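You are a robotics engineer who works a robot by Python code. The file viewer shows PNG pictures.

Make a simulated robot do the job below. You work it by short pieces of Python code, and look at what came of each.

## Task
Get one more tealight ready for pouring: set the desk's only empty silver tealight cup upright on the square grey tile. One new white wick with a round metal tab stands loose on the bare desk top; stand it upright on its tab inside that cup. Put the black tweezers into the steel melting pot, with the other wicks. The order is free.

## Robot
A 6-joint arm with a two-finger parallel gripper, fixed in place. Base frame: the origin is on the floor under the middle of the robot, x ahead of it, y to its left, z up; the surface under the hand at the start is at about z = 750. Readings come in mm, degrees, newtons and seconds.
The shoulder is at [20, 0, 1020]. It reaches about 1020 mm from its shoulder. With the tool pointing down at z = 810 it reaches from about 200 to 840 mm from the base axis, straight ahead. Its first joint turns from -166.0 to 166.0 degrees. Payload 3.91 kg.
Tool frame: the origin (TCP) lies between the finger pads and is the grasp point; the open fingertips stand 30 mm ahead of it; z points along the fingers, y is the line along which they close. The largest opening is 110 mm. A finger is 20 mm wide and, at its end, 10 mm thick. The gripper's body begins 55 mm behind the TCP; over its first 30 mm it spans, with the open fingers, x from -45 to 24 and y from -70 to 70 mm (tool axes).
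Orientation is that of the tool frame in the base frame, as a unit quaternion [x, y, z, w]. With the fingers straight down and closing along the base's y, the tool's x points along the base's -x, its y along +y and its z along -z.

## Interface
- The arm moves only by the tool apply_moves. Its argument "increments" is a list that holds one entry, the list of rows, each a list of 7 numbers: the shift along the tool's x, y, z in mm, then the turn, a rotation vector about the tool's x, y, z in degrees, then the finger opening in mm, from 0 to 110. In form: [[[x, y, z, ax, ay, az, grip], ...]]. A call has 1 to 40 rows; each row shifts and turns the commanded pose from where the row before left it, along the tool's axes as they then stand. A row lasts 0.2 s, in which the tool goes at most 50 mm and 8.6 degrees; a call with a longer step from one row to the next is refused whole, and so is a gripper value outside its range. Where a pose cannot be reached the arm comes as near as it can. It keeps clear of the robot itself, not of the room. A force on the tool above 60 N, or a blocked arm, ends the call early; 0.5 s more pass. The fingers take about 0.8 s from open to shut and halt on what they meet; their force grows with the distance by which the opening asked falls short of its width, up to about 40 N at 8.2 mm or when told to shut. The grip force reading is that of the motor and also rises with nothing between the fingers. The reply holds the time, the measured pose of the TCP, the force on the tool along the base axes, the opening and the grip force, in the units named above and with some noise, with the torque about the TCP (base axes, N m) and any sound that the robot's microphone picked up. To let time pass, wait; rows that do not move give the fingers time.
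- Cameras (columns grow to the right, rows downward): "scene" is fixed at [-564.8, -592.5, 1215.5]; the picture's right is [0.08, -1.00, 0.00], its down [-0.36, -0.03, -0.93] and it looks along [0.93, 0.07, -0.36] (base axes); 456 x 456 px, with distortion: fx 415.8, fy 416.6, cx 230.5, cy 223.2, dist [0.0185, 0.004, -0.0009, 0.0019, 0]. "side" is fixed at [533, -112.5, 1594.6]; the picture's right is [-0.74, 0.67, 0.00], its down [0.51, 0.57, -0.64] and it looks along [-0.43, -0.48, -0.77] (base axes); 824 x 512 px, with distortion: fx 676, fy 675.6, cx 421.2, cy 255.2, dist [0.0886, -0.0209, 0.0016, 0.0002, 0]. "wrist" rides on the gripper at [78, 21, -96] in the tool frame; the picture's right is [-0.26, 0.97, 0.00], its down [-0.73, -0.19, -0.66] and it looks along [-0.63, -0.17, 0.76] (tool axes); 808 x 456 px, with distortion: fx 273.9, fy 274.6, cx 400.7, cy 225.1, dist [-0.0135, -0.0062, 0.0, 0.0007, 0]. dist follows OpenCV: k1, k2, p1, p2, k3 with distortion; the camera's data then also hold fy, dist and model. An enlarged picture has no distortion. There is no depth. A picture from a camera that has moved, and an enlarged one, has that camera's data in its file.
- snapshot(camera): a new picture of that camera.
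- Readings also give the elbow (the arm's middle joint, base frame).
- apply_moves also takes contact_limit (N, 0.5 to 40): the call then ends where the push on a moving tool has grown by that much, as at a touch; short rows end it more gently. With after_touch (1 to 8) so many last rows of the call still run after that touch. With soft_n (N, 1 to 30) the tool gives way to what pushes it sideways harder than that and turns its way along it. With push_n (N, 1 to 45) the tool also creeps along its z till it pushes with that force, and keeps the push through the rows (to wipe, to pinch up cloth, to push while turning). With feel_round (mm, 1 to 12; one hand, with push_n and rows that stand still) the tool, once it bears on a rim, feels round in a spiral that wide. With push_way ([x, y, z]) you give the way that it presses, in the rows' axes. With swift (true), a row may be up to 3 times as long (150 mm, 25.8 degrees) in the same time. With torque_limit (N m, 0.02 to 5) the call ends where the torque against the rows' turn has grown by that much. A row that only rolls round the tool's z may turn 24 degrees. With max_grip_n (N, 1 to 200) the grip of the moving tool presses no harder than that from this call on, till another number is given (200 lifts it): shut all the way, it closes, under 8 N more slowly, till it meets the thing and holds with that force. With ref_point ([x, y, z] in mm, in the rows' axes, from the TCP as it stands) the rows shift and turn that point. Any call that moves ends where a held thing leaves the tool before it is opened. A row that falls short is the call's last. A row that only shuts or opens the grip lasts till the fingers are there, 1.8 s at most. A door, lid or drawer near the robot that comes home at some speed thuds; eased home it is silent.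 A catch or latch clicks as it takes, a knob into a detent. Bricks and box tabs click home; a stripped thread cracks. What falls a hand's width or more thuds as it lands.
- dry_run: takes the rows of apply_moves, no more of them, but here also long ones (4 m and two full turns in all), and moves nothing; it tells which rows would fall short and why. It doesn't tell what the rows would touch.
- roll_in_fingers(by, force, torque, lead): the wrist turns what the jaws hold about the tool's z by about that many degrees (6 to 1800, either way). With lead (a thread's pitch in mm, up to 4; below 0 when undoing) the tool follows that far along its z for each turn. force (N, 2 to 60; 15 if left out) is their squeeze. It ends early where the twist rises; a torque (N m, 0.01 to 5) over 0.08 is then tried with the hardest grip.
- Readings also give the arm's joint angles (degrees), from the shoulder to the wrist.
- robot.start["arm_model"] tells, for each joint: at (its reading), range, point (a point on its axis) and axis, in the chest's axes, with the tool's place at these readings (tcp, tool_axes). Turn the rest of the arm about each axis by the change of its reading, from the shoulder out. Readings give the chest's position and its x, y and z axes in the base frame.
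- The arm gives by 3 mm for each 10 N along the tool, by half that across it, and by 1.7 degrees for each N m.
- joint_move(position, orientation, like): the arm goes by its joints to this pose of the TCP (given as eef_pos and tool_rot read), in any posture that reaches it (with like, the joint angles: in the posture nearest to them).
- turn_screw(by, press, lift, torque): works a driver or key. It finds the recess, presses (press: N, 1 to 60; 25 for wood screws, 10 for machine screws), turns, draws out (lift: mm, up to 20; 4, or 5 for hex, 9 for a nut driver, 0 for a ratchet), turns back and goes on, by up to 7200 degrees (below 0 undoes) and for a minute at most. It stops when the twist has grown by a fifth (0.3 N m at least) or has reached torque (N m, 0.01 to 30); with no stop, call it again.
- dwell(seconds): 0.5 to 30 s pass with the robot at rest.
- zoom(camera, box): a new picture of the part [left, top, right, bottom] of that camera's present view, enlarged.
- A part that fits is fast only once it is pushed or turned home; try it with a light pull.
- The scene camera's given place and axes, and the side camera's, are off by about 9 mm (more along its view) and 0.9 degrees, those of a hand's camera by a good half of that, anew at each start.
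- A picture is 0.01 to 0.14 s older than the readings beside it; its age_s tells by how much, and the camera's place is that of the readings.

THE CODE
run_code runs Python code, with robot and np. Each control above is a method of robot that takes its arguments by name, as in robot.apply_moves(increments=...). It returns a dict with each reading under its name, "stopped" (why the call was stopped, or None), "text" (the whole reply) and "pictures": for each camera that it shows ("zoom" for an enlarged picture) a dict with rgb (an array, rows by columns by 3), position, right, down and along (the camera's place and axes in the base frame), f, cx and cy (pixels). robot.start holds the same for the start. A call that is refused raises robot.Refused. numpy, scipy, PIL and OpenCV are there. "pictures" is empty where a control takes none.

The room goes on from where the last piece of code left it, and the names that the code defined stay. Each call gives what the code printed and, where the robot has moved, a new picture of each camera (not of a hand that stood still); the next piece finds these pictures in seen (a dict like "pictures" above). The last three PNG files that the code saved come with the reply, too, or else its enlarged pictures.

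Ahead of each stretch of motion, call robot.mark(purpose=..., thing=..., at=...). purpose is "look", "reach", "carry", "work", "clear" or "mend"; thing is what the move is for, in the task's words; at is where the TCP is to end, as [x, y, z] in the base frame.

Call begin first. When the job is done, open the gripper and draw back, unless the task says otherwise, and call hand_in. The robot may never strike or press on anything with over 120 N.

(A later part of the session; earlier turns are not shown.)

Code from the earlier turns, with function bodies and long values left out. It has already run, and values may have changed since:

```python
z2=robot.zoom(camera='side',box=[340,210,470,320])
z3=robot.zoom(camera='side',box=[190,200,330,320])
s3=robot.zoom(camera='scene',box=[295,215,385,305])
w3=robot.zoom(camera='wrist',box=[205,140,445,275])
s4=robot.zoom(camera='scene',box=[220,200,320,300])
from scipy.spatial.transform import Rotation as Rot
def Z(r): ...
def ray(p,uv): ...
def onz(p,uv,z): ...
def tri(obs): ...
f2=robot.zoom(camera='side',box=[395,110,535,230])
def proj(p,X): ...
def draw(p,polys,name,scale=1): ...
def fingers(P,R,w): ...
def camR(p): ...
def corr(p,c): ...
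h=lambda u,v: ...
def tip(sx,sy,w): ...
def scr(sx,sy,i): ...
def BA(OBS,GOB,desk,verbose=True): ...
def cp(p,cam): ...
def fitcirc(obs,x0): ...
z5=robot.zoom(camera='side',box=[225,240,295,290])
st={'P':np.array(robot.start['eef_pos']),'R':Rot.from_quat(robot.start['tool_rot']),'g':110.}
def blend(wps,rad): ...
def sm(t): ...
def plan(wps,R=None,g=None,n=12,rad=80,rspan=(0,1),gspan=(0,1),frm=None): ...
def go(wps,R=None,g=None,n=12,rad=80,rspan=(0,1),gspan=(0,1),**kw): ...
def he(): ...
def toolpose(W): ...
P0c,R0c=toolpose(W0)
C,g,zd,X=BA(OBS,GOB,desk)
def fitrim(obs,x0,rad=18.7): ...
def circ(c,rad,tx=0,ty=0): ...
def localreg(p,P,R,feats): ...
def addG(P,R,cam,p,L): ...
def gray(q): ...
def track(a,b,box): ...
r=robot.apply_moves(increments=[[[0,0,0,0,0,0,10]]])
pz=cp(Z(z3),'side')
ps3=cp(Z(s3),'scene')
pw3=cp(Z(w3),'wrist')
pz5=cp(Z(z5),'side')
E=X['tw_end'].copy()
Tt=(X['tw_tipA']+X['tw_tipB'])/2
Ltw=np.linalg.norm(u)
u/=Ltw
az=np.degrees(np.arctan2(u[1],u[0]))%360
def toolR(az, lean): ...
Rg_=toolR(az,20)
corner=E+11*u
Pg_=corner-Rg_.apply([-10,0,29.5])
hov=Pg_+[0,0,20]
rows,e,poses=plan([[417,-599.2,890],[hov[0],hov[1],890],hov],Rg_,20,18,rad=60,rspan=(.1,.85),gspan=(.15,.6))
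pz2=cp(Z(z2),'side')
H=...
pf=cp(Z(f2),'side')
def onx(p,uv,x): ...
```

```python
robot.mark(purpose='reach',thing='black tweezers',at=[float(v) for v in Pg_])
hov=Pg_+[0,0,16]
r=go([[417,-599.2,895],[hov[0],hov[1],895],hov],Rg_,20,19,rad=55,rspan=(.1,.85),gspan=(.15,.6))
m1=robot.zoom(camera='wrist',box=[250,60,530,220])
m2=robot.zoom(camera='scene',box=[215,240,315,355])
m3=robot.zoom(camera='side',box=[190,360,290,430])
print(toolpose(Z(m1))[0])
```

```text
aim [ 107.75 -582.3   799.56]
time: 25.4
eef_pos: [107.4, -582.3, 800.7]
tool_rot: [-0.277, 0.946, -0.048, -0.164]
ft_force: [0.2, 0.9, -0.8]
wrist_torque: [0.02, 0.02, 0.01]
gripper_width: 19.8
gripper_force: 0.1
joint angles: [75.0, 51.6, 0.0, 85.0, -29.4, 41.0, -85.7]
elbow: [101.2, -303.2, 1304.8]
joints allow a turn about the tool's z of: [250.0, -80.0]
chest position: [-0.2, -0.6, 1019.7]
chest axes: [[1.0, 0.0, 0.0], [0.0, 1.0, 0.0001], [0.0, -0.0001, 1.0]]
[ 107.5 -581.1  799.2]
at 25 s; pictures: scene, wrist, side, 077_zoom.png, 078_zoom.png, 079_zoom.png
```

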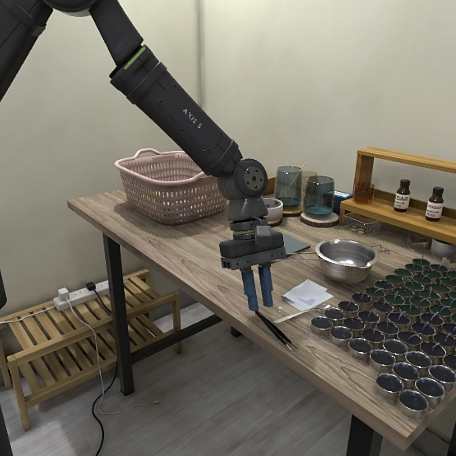

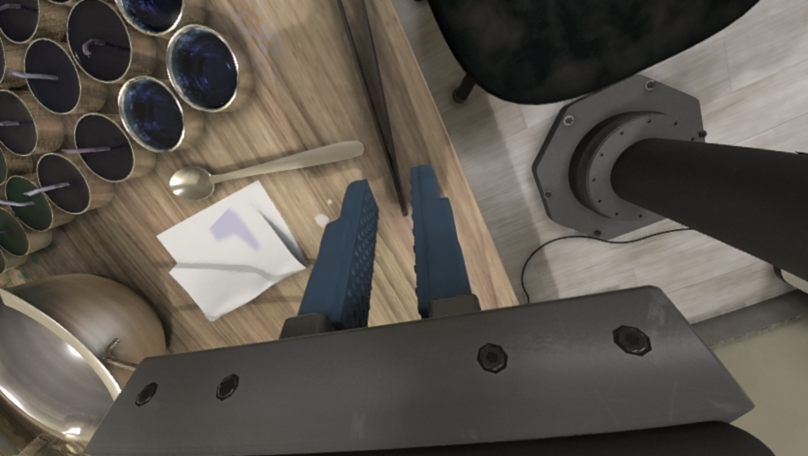

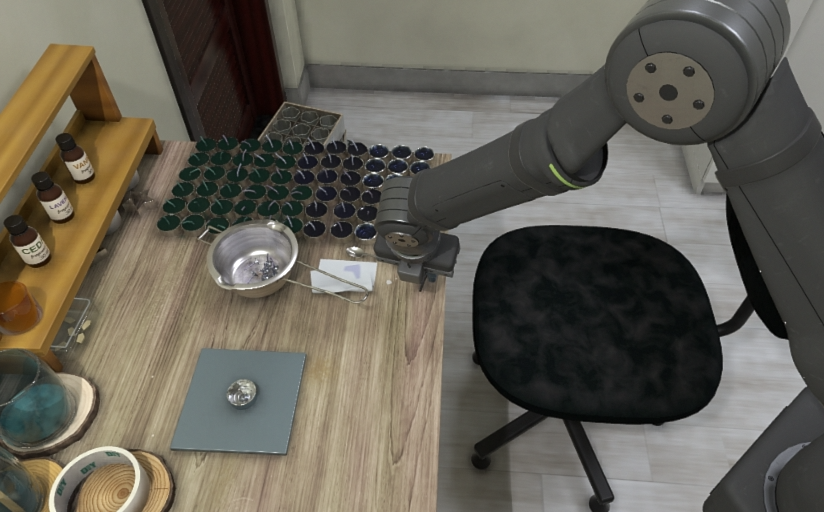

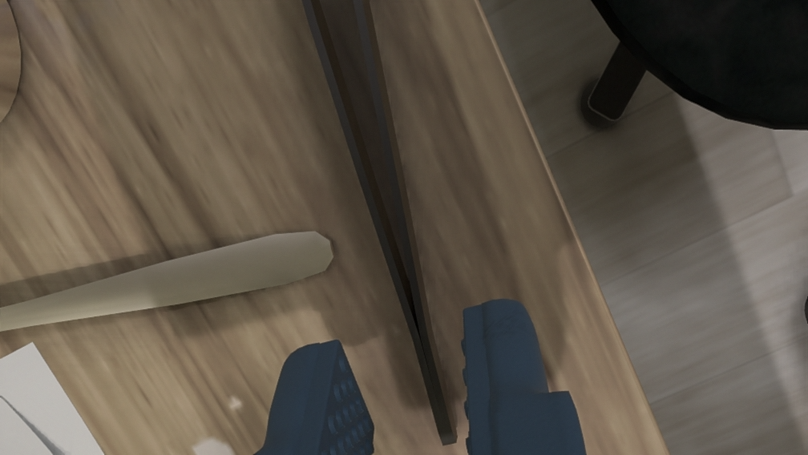

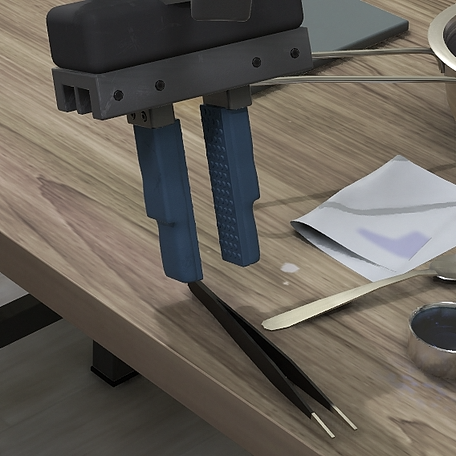

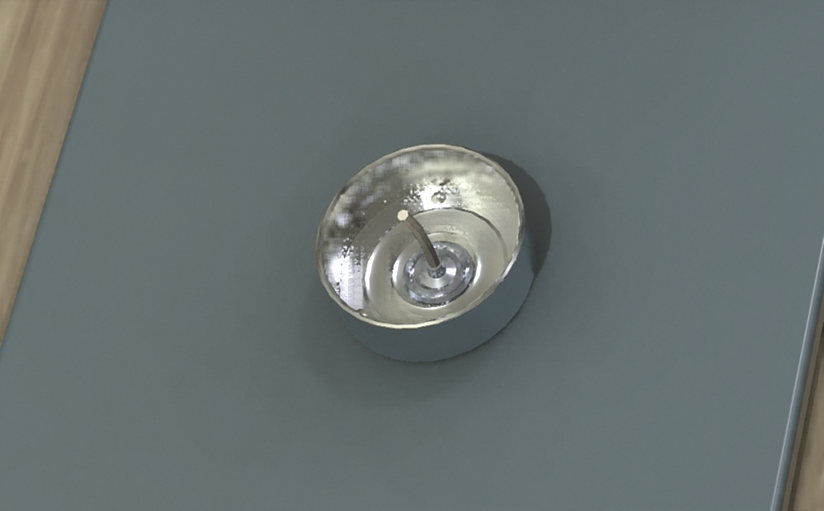

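```python
Pm,Rm=toolpose(Z(m1));pW=cp(Z(m1),'wrist')
ps=localreg(cp(Z(m2),'scene'),Pm,Rm,[(scr(1,1,2),(118.5,95)),(scr(1,1,1),(160,85)),(scr(1,-1,1),(257,62)),(scr(1,-1,2),(294.5,53))])
cn=Pm+Rm@[-10,0,29.5];v=np.cross([0,0,1],u);print('corner',cn)
for n,a,b in(('drop2',(235,403.5),(285.5,283)),('spoon',(333,251),(262,325)),('end',(449.5,441),(193,281))):
    Xw,res=tri([(pW,a),(ps,b)]);print(n,Xw,res,(Xw-cn)@np.c_[u,v,[0,0,1]])
for uv,z in(((449.5,441),757),((420,330),759),((383,180),760),((337,0),760)): print((onz(pW,uv,z)-cn)@np.c_[u,v,[0,0,1]])
```

```text
reg [[ 1.02  1.02  1.18  0.51]
 [-2.98 -3.24 -3.5  -3.54]]
corner [ 106.98 -581.41  768.06]
drop2 [ 124.93 -621.58  749.66] [0.1, 0.1] [  6.54  43.52 -18.4 ]
spoon [  87.74 -609.95  750.97] [0.3, 0.3] [ 31.59  13.67 -17.09]
end [ 115.64 -576.85  754.  ] [0.8, 0.8] [ -9.75   0.83 -14.06]
[ -9.23  -0.26 -11.06]
[14.04 -0.45 -9.06]
[41.17 -0.95 -8.06]
[69.48 -1.06 -8.06]
at 25 s; pictures: none, as the robot has not moved
```

```python
tgt=st['P']+[0,0,-17]
robot.mark(purpose='reach',thing='black tweezers',at=[float(a) for a in tgt])
r=go([tgt],g=14,n=5,contact_limit=3.0)
n1=robot.zoom(camera='wrist',box=[300,130,500,245])
n2=robot.zoom(camera='scene',box=[215,240,315,355])
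print(toolpose(Z(n1))[0],track(m2,n2,(100,45,305,110)))
```

```text
aim [ 107.75 -582.3   782.56]
time: 26.8
eef_pos: [107.6, -582.5, 782.3]
tool_rot: [-0.277, 0.945, -0.047, -0.168]
ft_force: [0.3, -0.2, -0.6]
wrist_torque: [-0.02, 0.02, -0.02]
gripper_width: 13.8
gripper_force: 0.0
joint angles: [74.9, 53.7, 0.0, 84.6, -30.8, 39.9, -84.1]
elbow: [100.4, -310.1, 1291.8]
joints allow a turn about the tool's z of: [250.0, -80.0]
chest position: [-0.2, -0.5, 1019.7]
chest axes: [[1.0, 0.0, 0.0], [0.0, 1.0, 0.0], [0.0, 0.0, 1.0]]
[ 108.43 -582.73  780.83] (np.float32(-4.9001236), np.float32(37.351685), 0.7662686109542847)
at 27 s; pictures: scene, wrist, side, 082_zoom.png, 083_zoom.png
```

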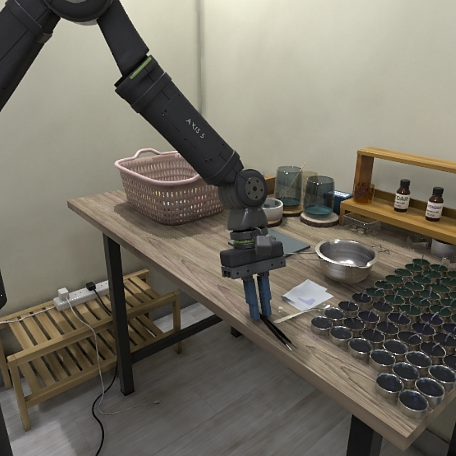

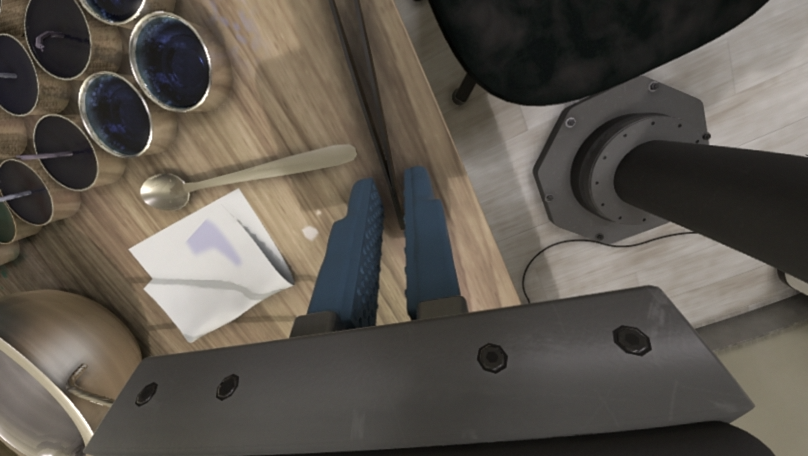

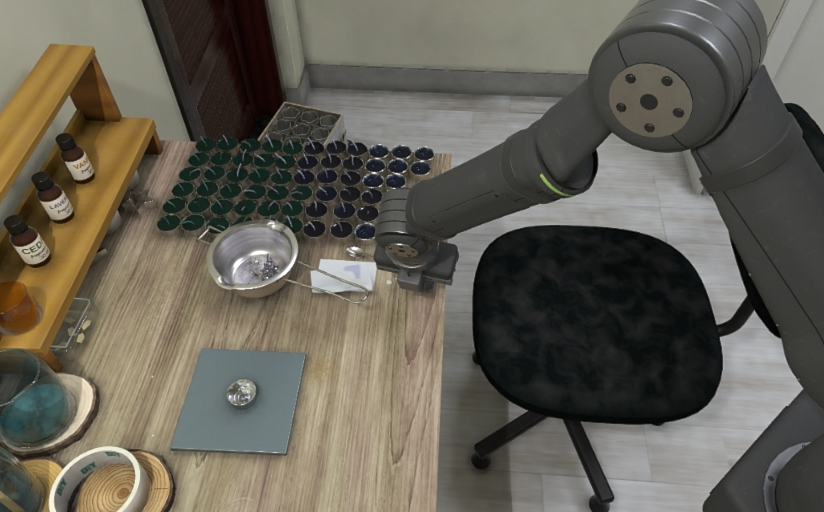

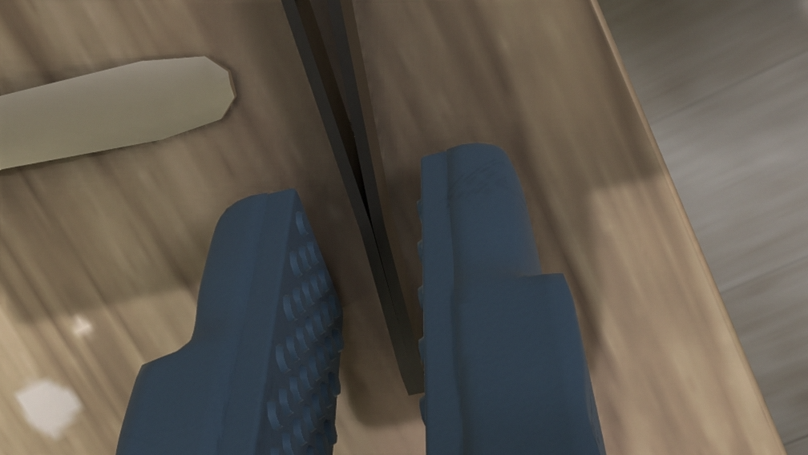

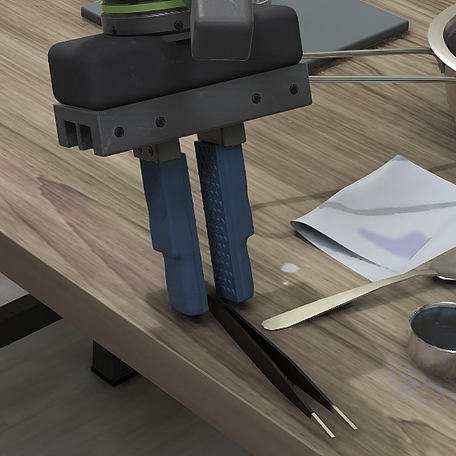

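```python
r=robot.apply_moves(increments=[[[0,0,0,0,0,0,0]]],max_grip_n=25);st['g']=0;print(r['text'])
o1=robot.zoom(camera='wrist',box=[300,130,500,245])
o2=robot.zoom(camera='scene',box=[215,240,315,355])
Po,Ro=toolpose(Z(o1));print(Po,track(n2,o2,(100,82,305,147)))
```

```text
time: 28.4
eef_pos: [107.6, -582.5, 782.3]
tool_rot: [-0.277, 0.945, -0.047, -0.168]
ft_force: [-0.4, -0.2, -0.2]
mean force: [0.13, -0.06, -0.11]
wrist_torque: [-0.01, -0.03, -0.03]
gripper_width: 2.7
gripper_force: 24.2
joint angles: [74.9, 53.7, 0.0, 84.6, -30.8, 39.9, -84.1]
elbow: [100.4, -310.1, 1291.8]
joints allow a turn about the tool's z of: [250.0, -80.0]
chest position: [-0.2, -0.5, 1019.7]
chest axes: [[1.0, 0.0, 0.0], [0.0, 1.0, 0.0], [0.0, 0.0, 1.0]]
[ 108.44 -582.75  780.83] (np.float32(-10.780533), np.float32(3.7158432), 0.8108053803443909)
at 28 s; pictures: scene, wrist, side, 086_zoom.png, 087_zoom.png
```

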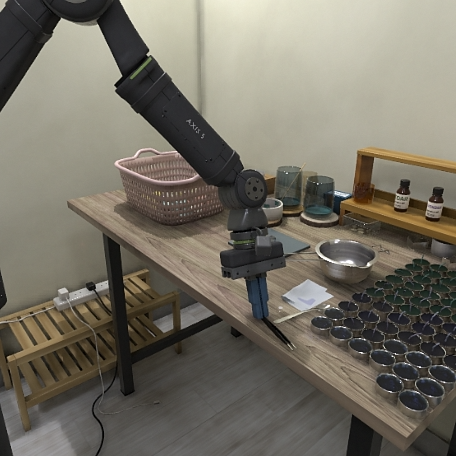

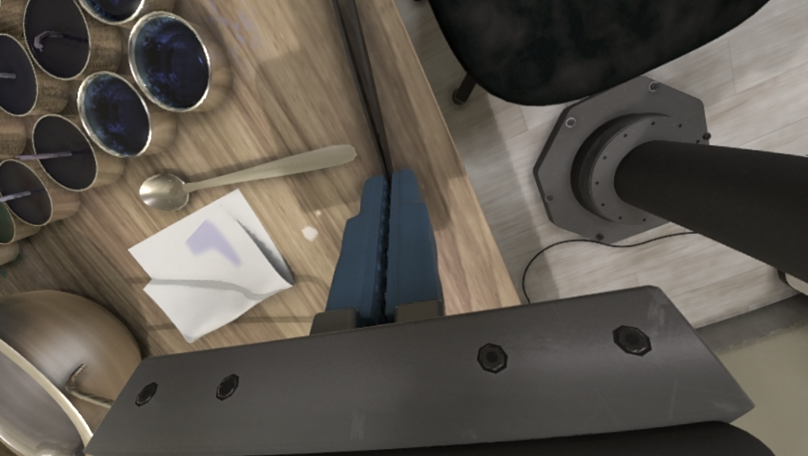

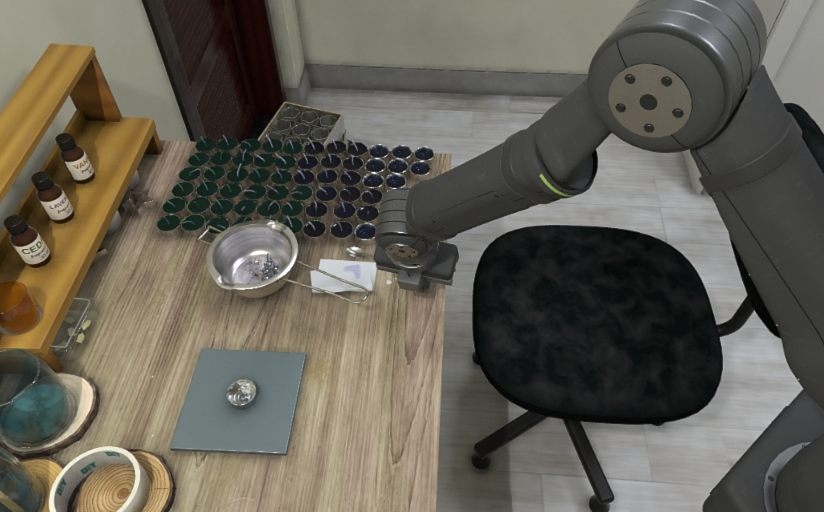

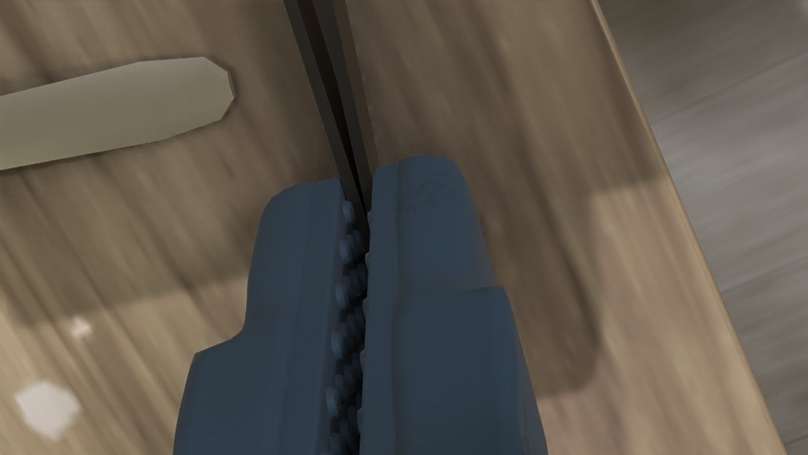

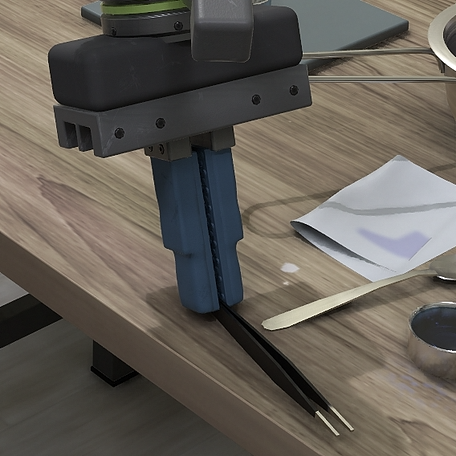

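```python
PC=np.array([282.8,-767.0]);ZR=809.2
sil=[(ps3,uv) for uv in[(127,240),(133,270),(146,297),(170,318),(215,338),(270,347),(330,336),(362,314),(382,285),(393,255)]]+[(pz,uv) for uv in[(300,390),(340,409),(390,415),(450,403),(500,372),(535,320)]]
for z in(752,754,757,760,765,770,780,790): print(z,min(np.linalg.norm(onz(p,uv,z)[:2]-PC) for p,uv in sil).round(1))
off=np.array([0,0,1.7])
tipT=Ro.T@(Tt-off-Po);endT=Ro.T@(E-[0,0,3]-off-Po);print('tip',tipT,'end',endT)
Rr=toolR(272,-9);ur=np.array([np.cos(np.radians(272)),np.sin(np.radians(272)),0])
Pr=np.r_[PC,812]-60*ur-Rr.apply([-10,0,29.5]);print(Pr,Pr+Rr.apply(tipT)-np.r_[PC,0],Pr+Rr.apply(endT)-np.r_[PC,0])
p=st['P'];hv=Pr+[0,0,50]
wp=[[p[0],p[1],925],[hv[0],hv[1],930],hv]
rows,e,poses=plan(wp,Rr,0,20,rad=75,rspan=(.15,.95))
print(robot.dry_run(increments=[rows])['text'],np.abs(np.array(rows)).max(0))
for P,R in poses:
    t=P+R.apply(tipT);print(P,'tip',t,round(np.linalg.norm(t[:2]-PC)),'end',P+R.apply(endT))
```

```text
752 37.2
754 40.7
757 44.0
760 47.4
765 49.8
770 51.8
780 54.8
790 56.4
tip [98.9   0.8  64.19] end [-19.08   0.6   23.3 ]
[ 281.21 -721.52  839.57] [  0.67 -42.14 760.7 ] [ -2.97  67.94 819.55]
every row is in reach [10.28 26.53 22.47  0.54  2.46  5.58  0.  ]
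[ 107.75 -582.3   785.17] tip [  10.56 -643.58  758.68] 299 end [ 115.82 -576.43  756.75]
[ 107.75 -582.3   792.64] tip [  10.56 -643.58  766.14] 299 end [ 115.82 -576.43  764.22]
[ 107.75 -582.3   804.42] tip [  10.56 -643.58  777.93] 299 end [ 115.82 -576.43  776.  ]
[ 107.75 -582.3   819.99] tip [  10.56 -643.58  793.49] 299 end [ 115.82 -576.43  791.57]
[ 107.75 -582.3   838.79] tip [  11.09 -644.25  811.88] 298 end [ 115.82 -576.26  810.41]
[ 108.07 -582.56  860.28] tip [  16.86 -650.6   829.37] 290 end [ 116.14 -574.92  832.29]
[ 111.56 -585.36  883.45] tip [  26.95 -659.45  848.02] 278 end [ 119.48 -575.98  855.94]
[ 121.33 -593.2   905.19] tip [  44.38 -672.93  864.86] 256 end [ 128.92 -582.01  878.28]
[ 138.12 -606.68  919.99] tip [  69.78 -691.31  874.49] 226 end [ 145.19 -593.67  893.76]
[ 158.47 -623.01  926.08] tip [  99.44 -711.57  875.32] 192 end [ 164.82 -608.23  900.61]
[ 179.43 -639.83  927.07] tip [ 130.15 -731.18  871.12] 157 end [ 184.88 -623.4   902.42]
[ 199.99 -656.33  927.66] tip [ 160.58 -749.29  866.76] 123 end [ 204.38 -638.4   903.86]
[ 219.7  -672.15  928.23] tip [ 189.95 -765.58  862.74] 93 end [ 222.94 -652.91  905.28]
[ 238.14 -686.95  928.09] tip [ 217.53 -779.89  858.51] 67 end [ 240.2  -666.63  905.96]
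[ 254.8  -700.32  925.75] tip [ 242.49 -792.    852.63] 47 end [ 255.68 -679.12  904.37]
[ 268.78 -711.54  920.24] tip [ 263.68 -801.51  844.2 ] 39 end [ 268.57 -689.67  899.53]
[ 278.14 -719.06  910.63] tip [ 278.95 -807.19  832.3 ] 40 end [ 277.   -696.71  890.47]
[ 281.14 -721.46  899.65] tip [ 283.4  -809.08  820.77] 42 end [ 279.75 -699.    879.62]
[ 281.21 -721.52  892.18] tip [ 283.47 -809.14  813.31] 42 end [ 279.83 -699.06  872.16]
[ 281.21 -721.52  889.57] tip [ 283.47 -809.14  810.7 ] 42 end [ 279.83 -699.06  869.55]
at 28 s; pictures: scene, wrist, side
```

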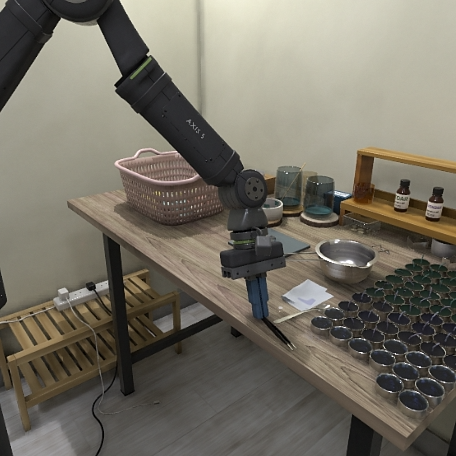

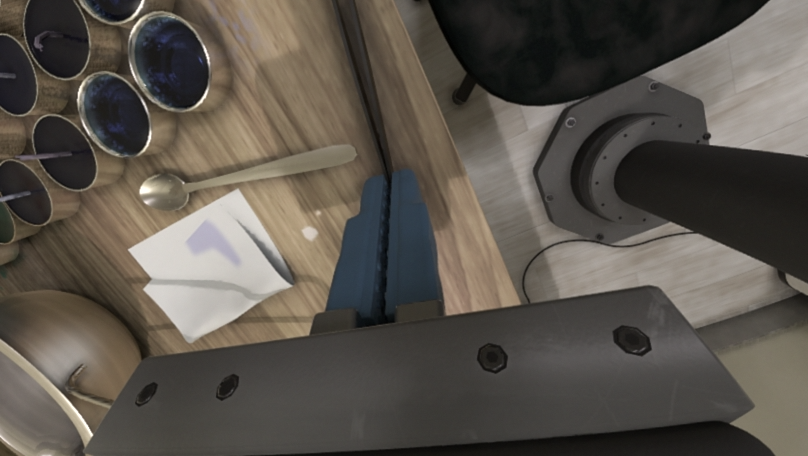

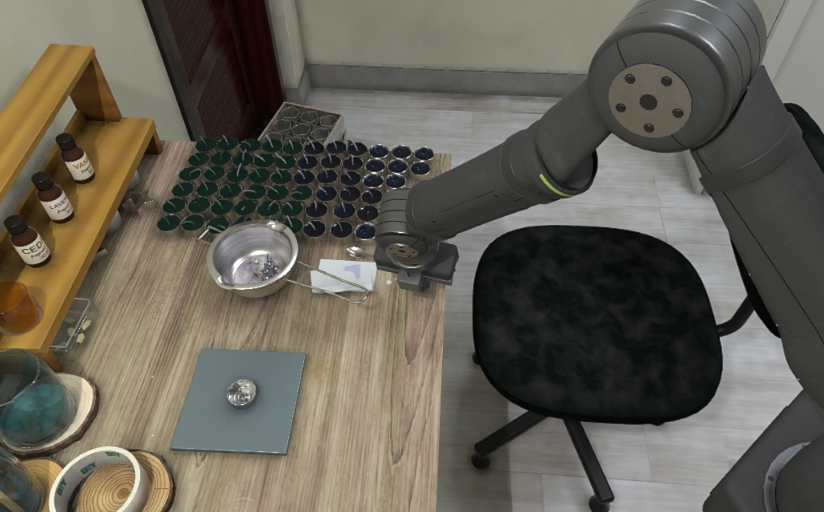

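```python
robot.mark(purpose='carry',thing='black tweezers',at=[float(a) for a in Pr])
hv=Pr+[0,1,46]
r=go([[p[0],p[1],915],[hv[0],hv[1],918],hv],toolR(272,-6),0,19,rad=75,rspan=(.15,.97))
q1=robot.zoom(camera='wrist',box=[200,0,560,200])
q2=robot.zoom(camera='scene',box=[280,170,400,290])
q3=robot.zoom(camera='side',box=[190,200,330,320])
print(toolpose(Z(q1))[0])
```

```text
aim [ 281.21 -720.52  885.57]
time: 32.5
eef_pos: [280.2, -720.8, 885.6]
tool_rot: [0.718, -0.694, -0.039, -0.037]
ft_force: [0.0, -0.8, -0.1]
wrist_torque: [0.02, -0.02, -0.02]
gripper_width: 2.7
gripper_force: 24.8
joint angles: [70.6, 73.4, 0.0, 23.8, 1.8, 88.7, -162.6]
elbow: [150.2, -370.2, 1169.6]
joints allow a turn about the tool's z of: [330.0, -10.0]
chest position: [-0.2, -0.6, 1019.7]
chest axes: [[1.0, 0.0, 0.0], [0.0, 1.0, 0.0001], [0.0, -0.0001, 1.0]]
[ 280.56 -720.75  883.93]
at 33 s; pictures: scene, wrist, side, 092_zoom.png, 093_zoom.png, 094_zoom.png
```

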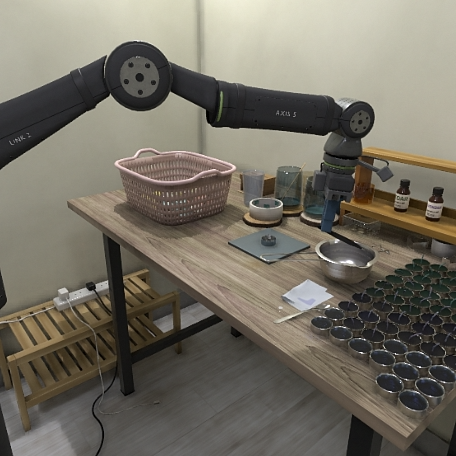

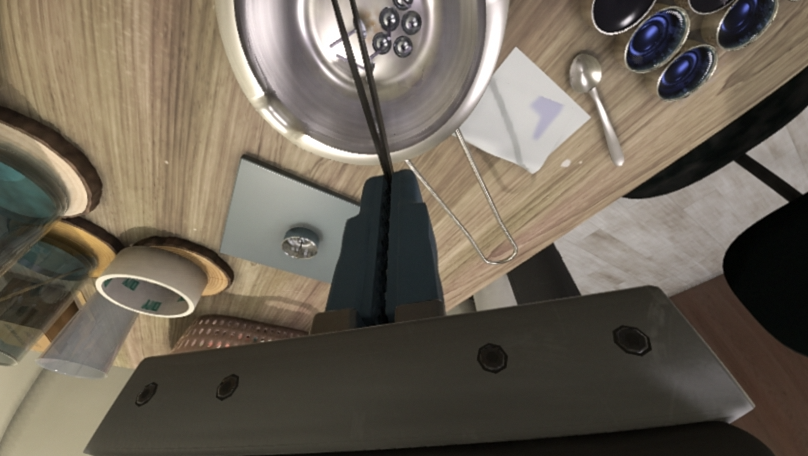

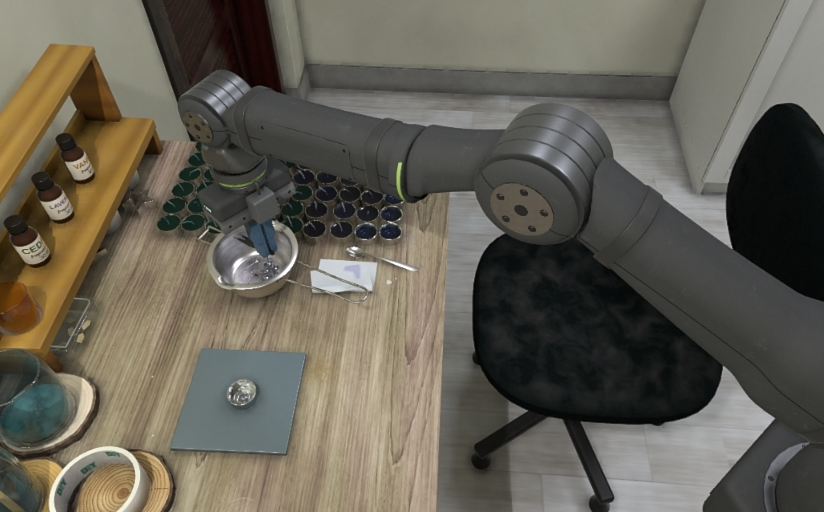

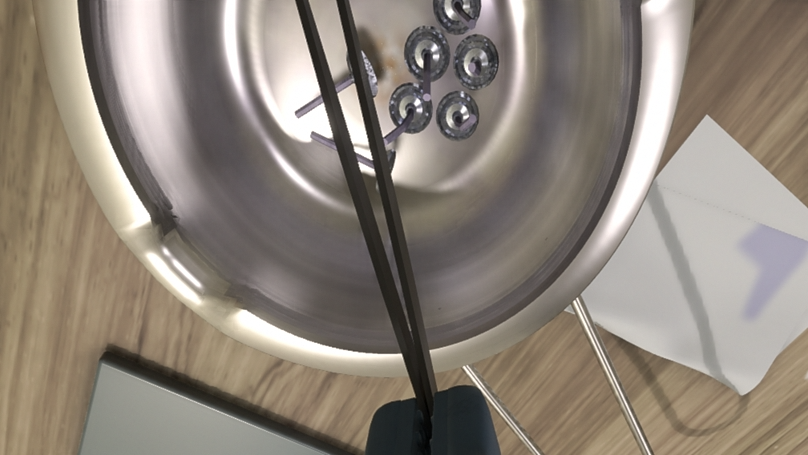

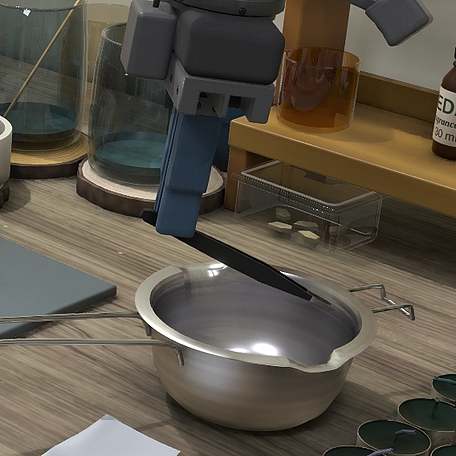

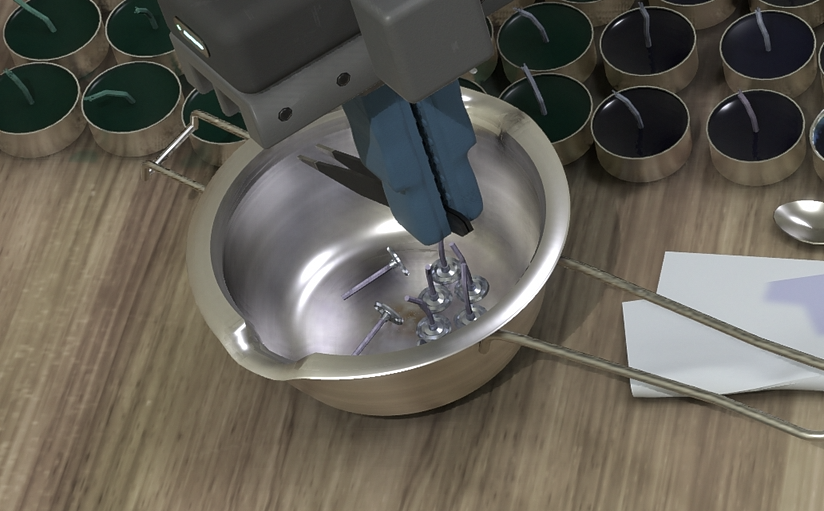

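```python
q4=robot.zoom(camera='scene',box=[305,205,381,281])
pS=cp(Z(q2),'scene');pD=cp(Z(q3),'side');pW=cp(Z(q1),'wrist');Pq,Rq=toolpose(Z(q1))
tA=tri([(pS,(331,303)),(pD,(298,157))]);tB=tri([(pS,(328,307)),(pD,(316,145))]);en=tri([(pS,(142,215)),(pD,(469,229))])
c0=np.r_[PC,0]
for n,t in(('tipA',tA),('tipB',tB),('end',en)): print(n,t[0]-c0,t[1])
print('model',Pq+Rq@tipT-c0,Pq+Rq@endT-c0)
for n,a,b in(('etop',(388,141),(402,306)),('ctop',(427,97),(453,232)),('dbase',(458,115),(555,355)),('ebase',(410,107),(467,378))):
    t=tri([(pW,a),(pz5,b)]);print(n,t[0]-c0,t[1])
print('rim inner',[ (onz(pW,uv,ZR)-c0) for uv in((80,20),(360,352),(640,100),(560,303))])
print('rim outer',[ (onz(pW,uv,ZR-1)-c0) for uv in((33,10),(370,376),(693,50))])
```

```text
tipA [  6.2  -43.46 813.01] [0.1, 0.1]
tipB [ -1.07 -41.08 814.62] [1.1, 1.1]
end [ -2.53  68.31 865.72] [0.0, 0.0]
model [ -0.05 -45.23 809.56] [ -3.61  67.67 862.8 ]
etop [  1.24   9.96 778.17] [0.9, 0.9]
ctop [-11.91   2.94 778.47] [0.4, 0.4]
dbase [-18.17  14.34 754.11] [0.6, 0.6]
ebase [ -5.25   9.15 754.13] [0.3, 0.3]
rim inner [array([ 48.35, -31.25, 809.2 ]), array([ 20.58,  51.71, 809.2 ]), array([-58.36,   8.16, 809.2 ]), array([-36.75,  50.76, 809.2 ])]
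rim outer [array([ 56.54, -34.64, 808.2 ]), array([ 20.73,  60.7 , 808.2 ]), array([-69.39,   2.07, 808.2 ])]
at 33 s; pictures: 096_zoom.png
```

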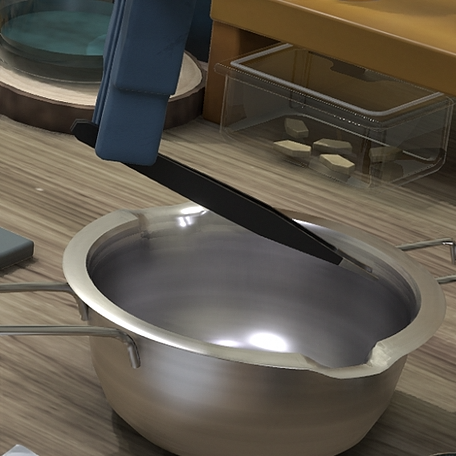

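```python
tipC=st['R'].inv().apply(c0+[2.5,-43,813.3]-st['P']);endC=st['R'].inv().apply(en[0]-st['P'])
Rr=toolR(272,-10);Pr=c0+[7,-41.5,760]-Rr.apply(tipC)
a=Pr+Rr.apply(tipC)-c0;b=Pr+Rr.apply(endC)-c0;print(Pr,a,b,'axis at rim',a+(b-a)*(57-a[1])/(b[1]-a[1]))
rows,e,_=plan([Pr+[0,0,20],Pr],Rr,0,10,rad=20,rspan=(0,.7));t=robot.dry_run(increments=[rows])['text'];print(t)
if 'every row' in t:
    robot.mark(purpose='carry',thing='black tweezers',at=[float(x) for x in Pr])
    r=go([Pr+[0,0,20],Pr],Rr,0,10,rad=20,rspan=(0,.7),contact_limit=2.0)
    t1=robot.zoom(camera='wrist',box=[200,0,560,230])
    t2=robot.zoom(camera='scene',box=[305,205,381,281])
    t3=robot.zoom(camera='side',box=[190,200,330,320])
    print(toolpose(Z(t1))[0])
```

```text
[ 285.9  -724.28  838.34] [  7.  -41.5 760. ] [  2.11  65.89 820.06] axis at rim [  2.51  57.   815.09]
every row is in reach
aim [ 285.9  -724.28  838.34]
time: 35.6
eef_pos: [286.2, -725.5, 839.1]
tool_rot: [0.716, -0.693, -0.064, -0.059]
ft_force: [-0.1, 0.6, 0.1]
wrist_torque: [0.02, 0.02, 0.01]
gripper_width: 2.7
gripper_force: 25.1
joint angles: [70.6, 81.3, 0.0, 14.7, 2.8, 93.5, -162.5]
elbow: [158.9, -386.5, 1112.9]
joints allow a turn about the tool's z of: [330.0, -10.0]
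chest position: [-0.2, -0.5, 1019.7]
chest axes: [[1.0, 0.0, 0.0], [0.0, 1.0, 0.0], [0.0, 0.0, 1.0]]
stopped in row 10: the force on the tool changed by as much as was asked; the commanded pose now lies on the row's line, as far along as the tool got
[ 285.65 -724.67  839.26]
at 36 s; pictures: scene, wrist, side, 099_zoom.png, 100_zoom.png, 101_zoom.png
```

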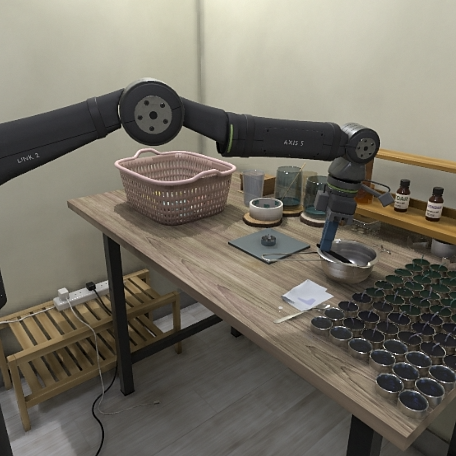

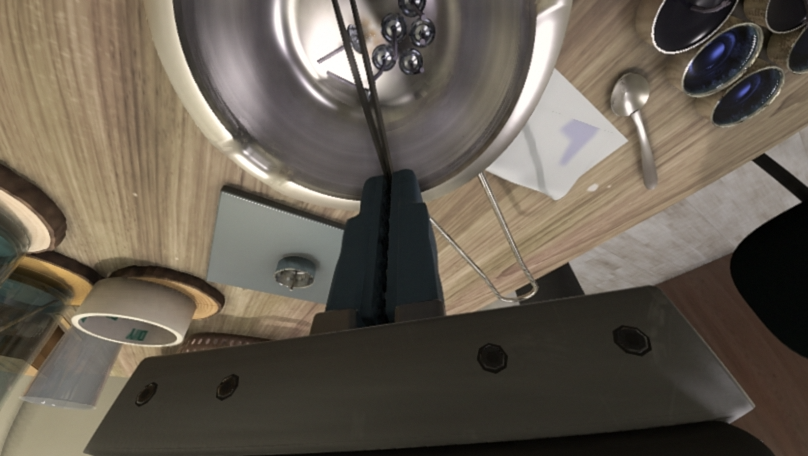

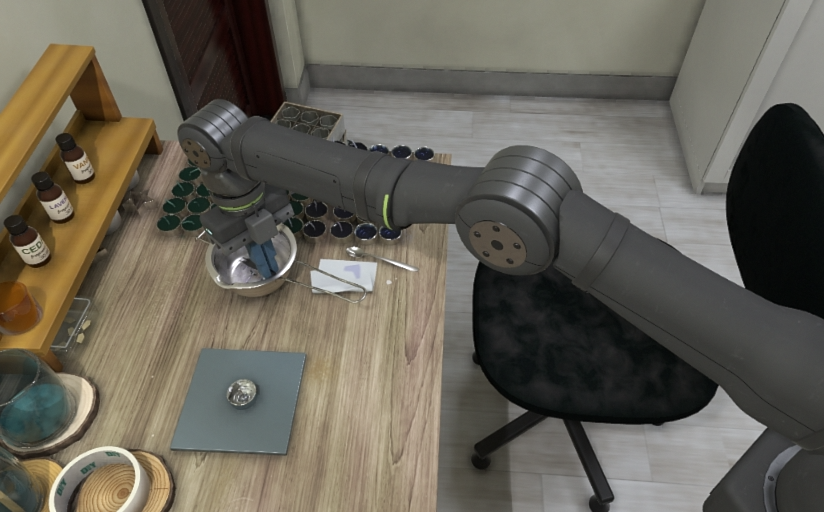

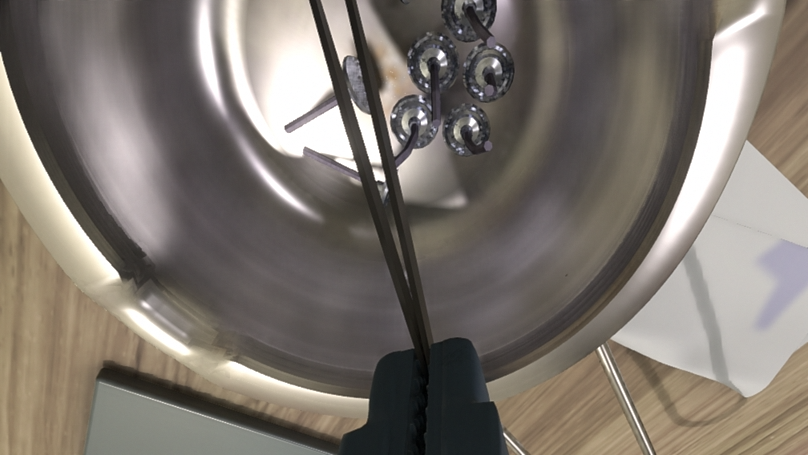

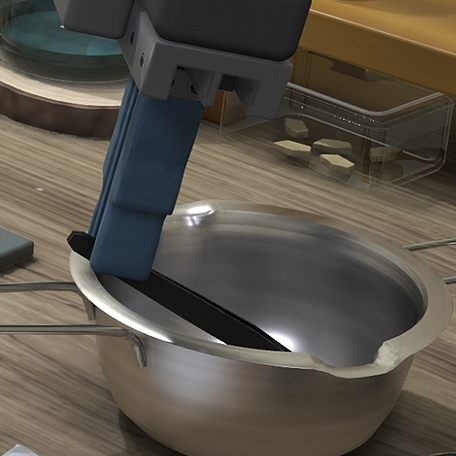

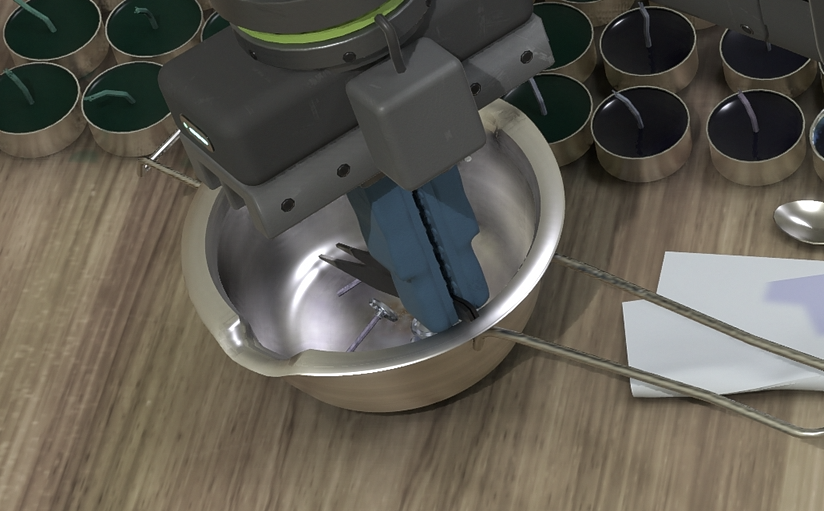

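```python
robot.mark(purpose='clear',thing='black tweezers',at=[235,-620,960])
r=robot.apply_moves(increments=[[[0,0,0,0,0,0,11]]]);st['g']=11;print(r['text'])
u1=robot.zoom(camera='wrist',box=[200,0,560,230])
u2=robot.zoom(camera='scene',box=[305,215,381,291])
u3=robot.zoom(camera='side',box=[190,200,330,320])
```

```text
time: 36.6
eef_pos: [286.2, -725.5, 839.0]
tool_rot: [0.716, -0.693, -0.064, -0.059]
ft_force: [0.7, -0.8, 0.4]
mean force: [-0.07, -0.23, 0.04]
wrist_torque: [0.01, -0.02, -0.01]
gripper_width: 10.5
gripper_force: 0.0
joint angles: [70.6, 81.3, 0.0, 14.7, 2.8, 93.5, -162.5]
elbow: [158.9, -386.5, 1112.9]
joints allow a turn about the tool's z of: [330.0, -10.0]
chest position: [-0.2, -0.5, 1019.7]
chest axes: [[1.0, 0.0, 0.0], [0.0, 1.0, 0.0], [0.0, 0.0, 1.0]]
at 37 s; pictures: scene, wrist, side, 104_zoom.png, 105_zoom.png, 106_zoom.png
```

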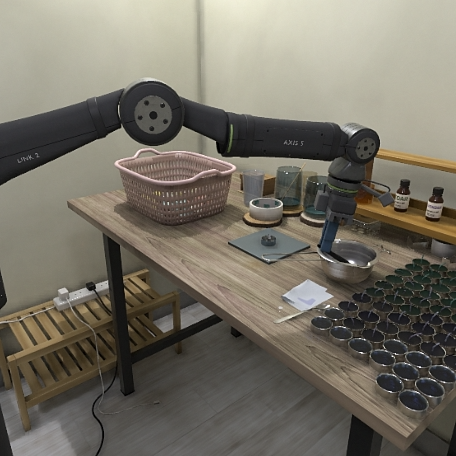

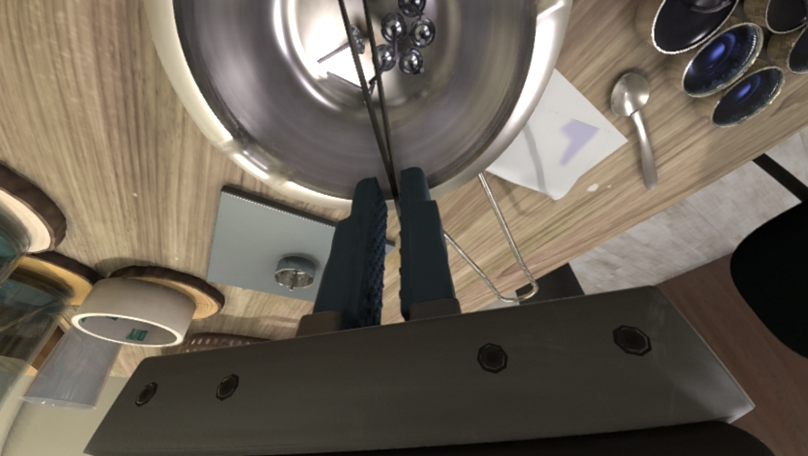

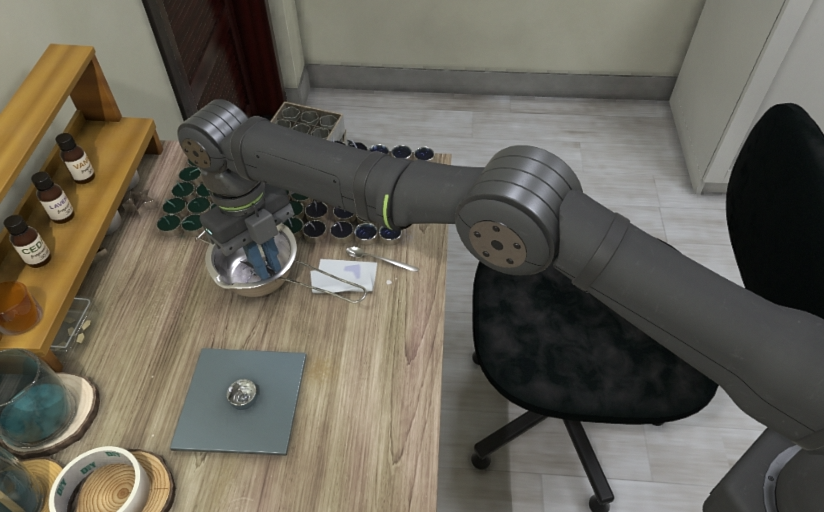

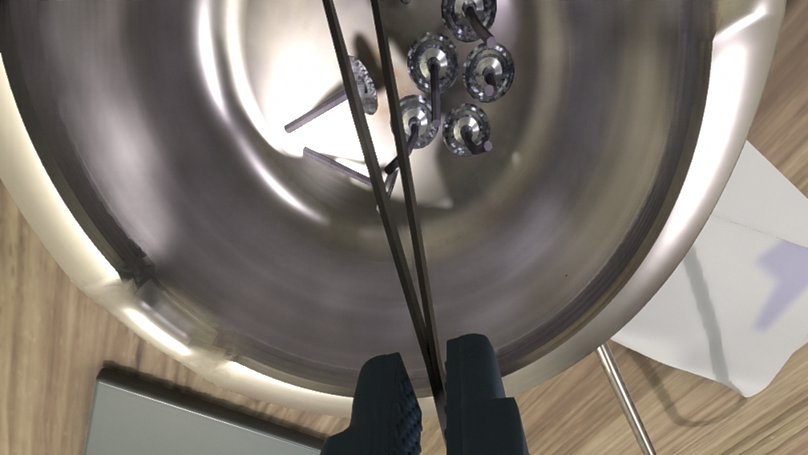

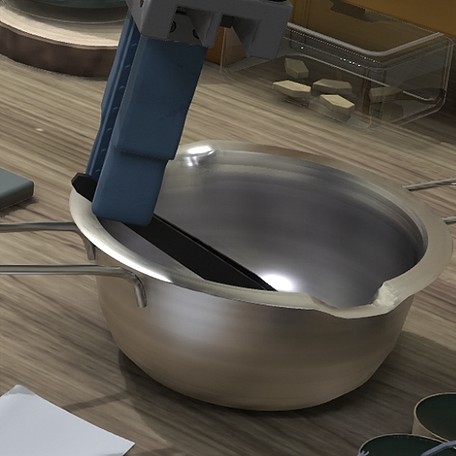

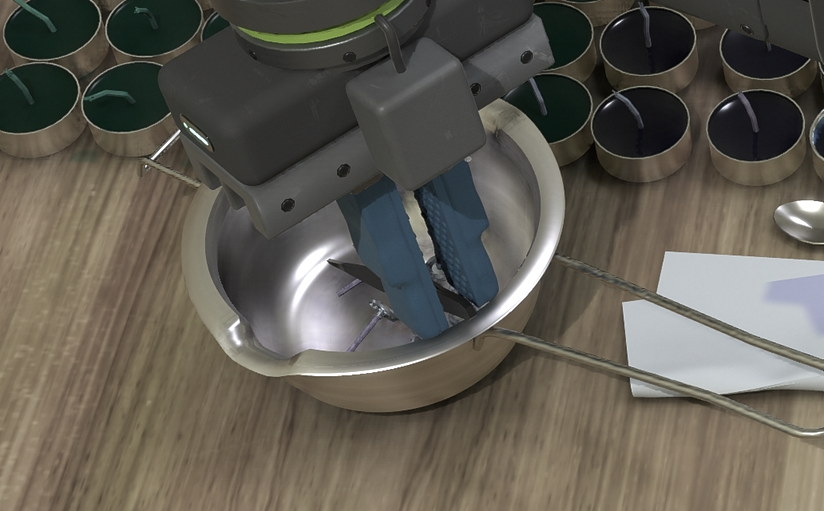

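```python
p=st['P'];wp=[[p[0],p[1],900],[190,-560,990]]
rows,e,poses=plan(wp,toolR(272,0),110,14,rad=35,rspan=(.02,.5),gspan=(.2,.8));t=robot.dry_run(increments=[rows])['text'];print(t)
if 'every row' in t:
    robot.mark(purpose='clear',thing='black tweezers',at=[190,-560,990])
    r=go(wp,toolR(272,0),110,14,rad=35,rspan=(.02,.5),gspan=(.2,.8))
    v1=robot.zoom(camera='side',box=[190,200,330,320])
    v2=robot.zoom(camera='scene',box=[225,185,385,320])
    v3=robot.zoom(camera='side',box=[160,335,340,465])
```

```text
every row is in reach
aim [ 190. -560.  990.]
time: 39.7
eef_pos: [188.6, -559.3, 990.9]
tool_rot: [0.719, -0.695, 0.001, 0.001]
ft_force: [-0.3, -0.7, -0.6]
wrist_torque: [-0.01, 0.03, 0.03]
gripper_width: 110.0
gripper_force: 0.0
joint angles: [73.3, 36.4, 0.0, 76.1, 0.0, 67.4, -165.1]
elbow: [85.4, -217.6, 1376.9]
joints allow a turn about the tool's z of: [330.0, 0.0]
chest position: [-0.3, -0.4, 1019.7]
chest axes: [[1.0, 0.0, 0.0001], [0.0, 1.0, -0.0001], [-0.0001, 0.0001, 1.0]]
at 40 s; pictures: scene, wrist, side, 110_zoom.png, 111_zoom.png, 112_zoom.png
```

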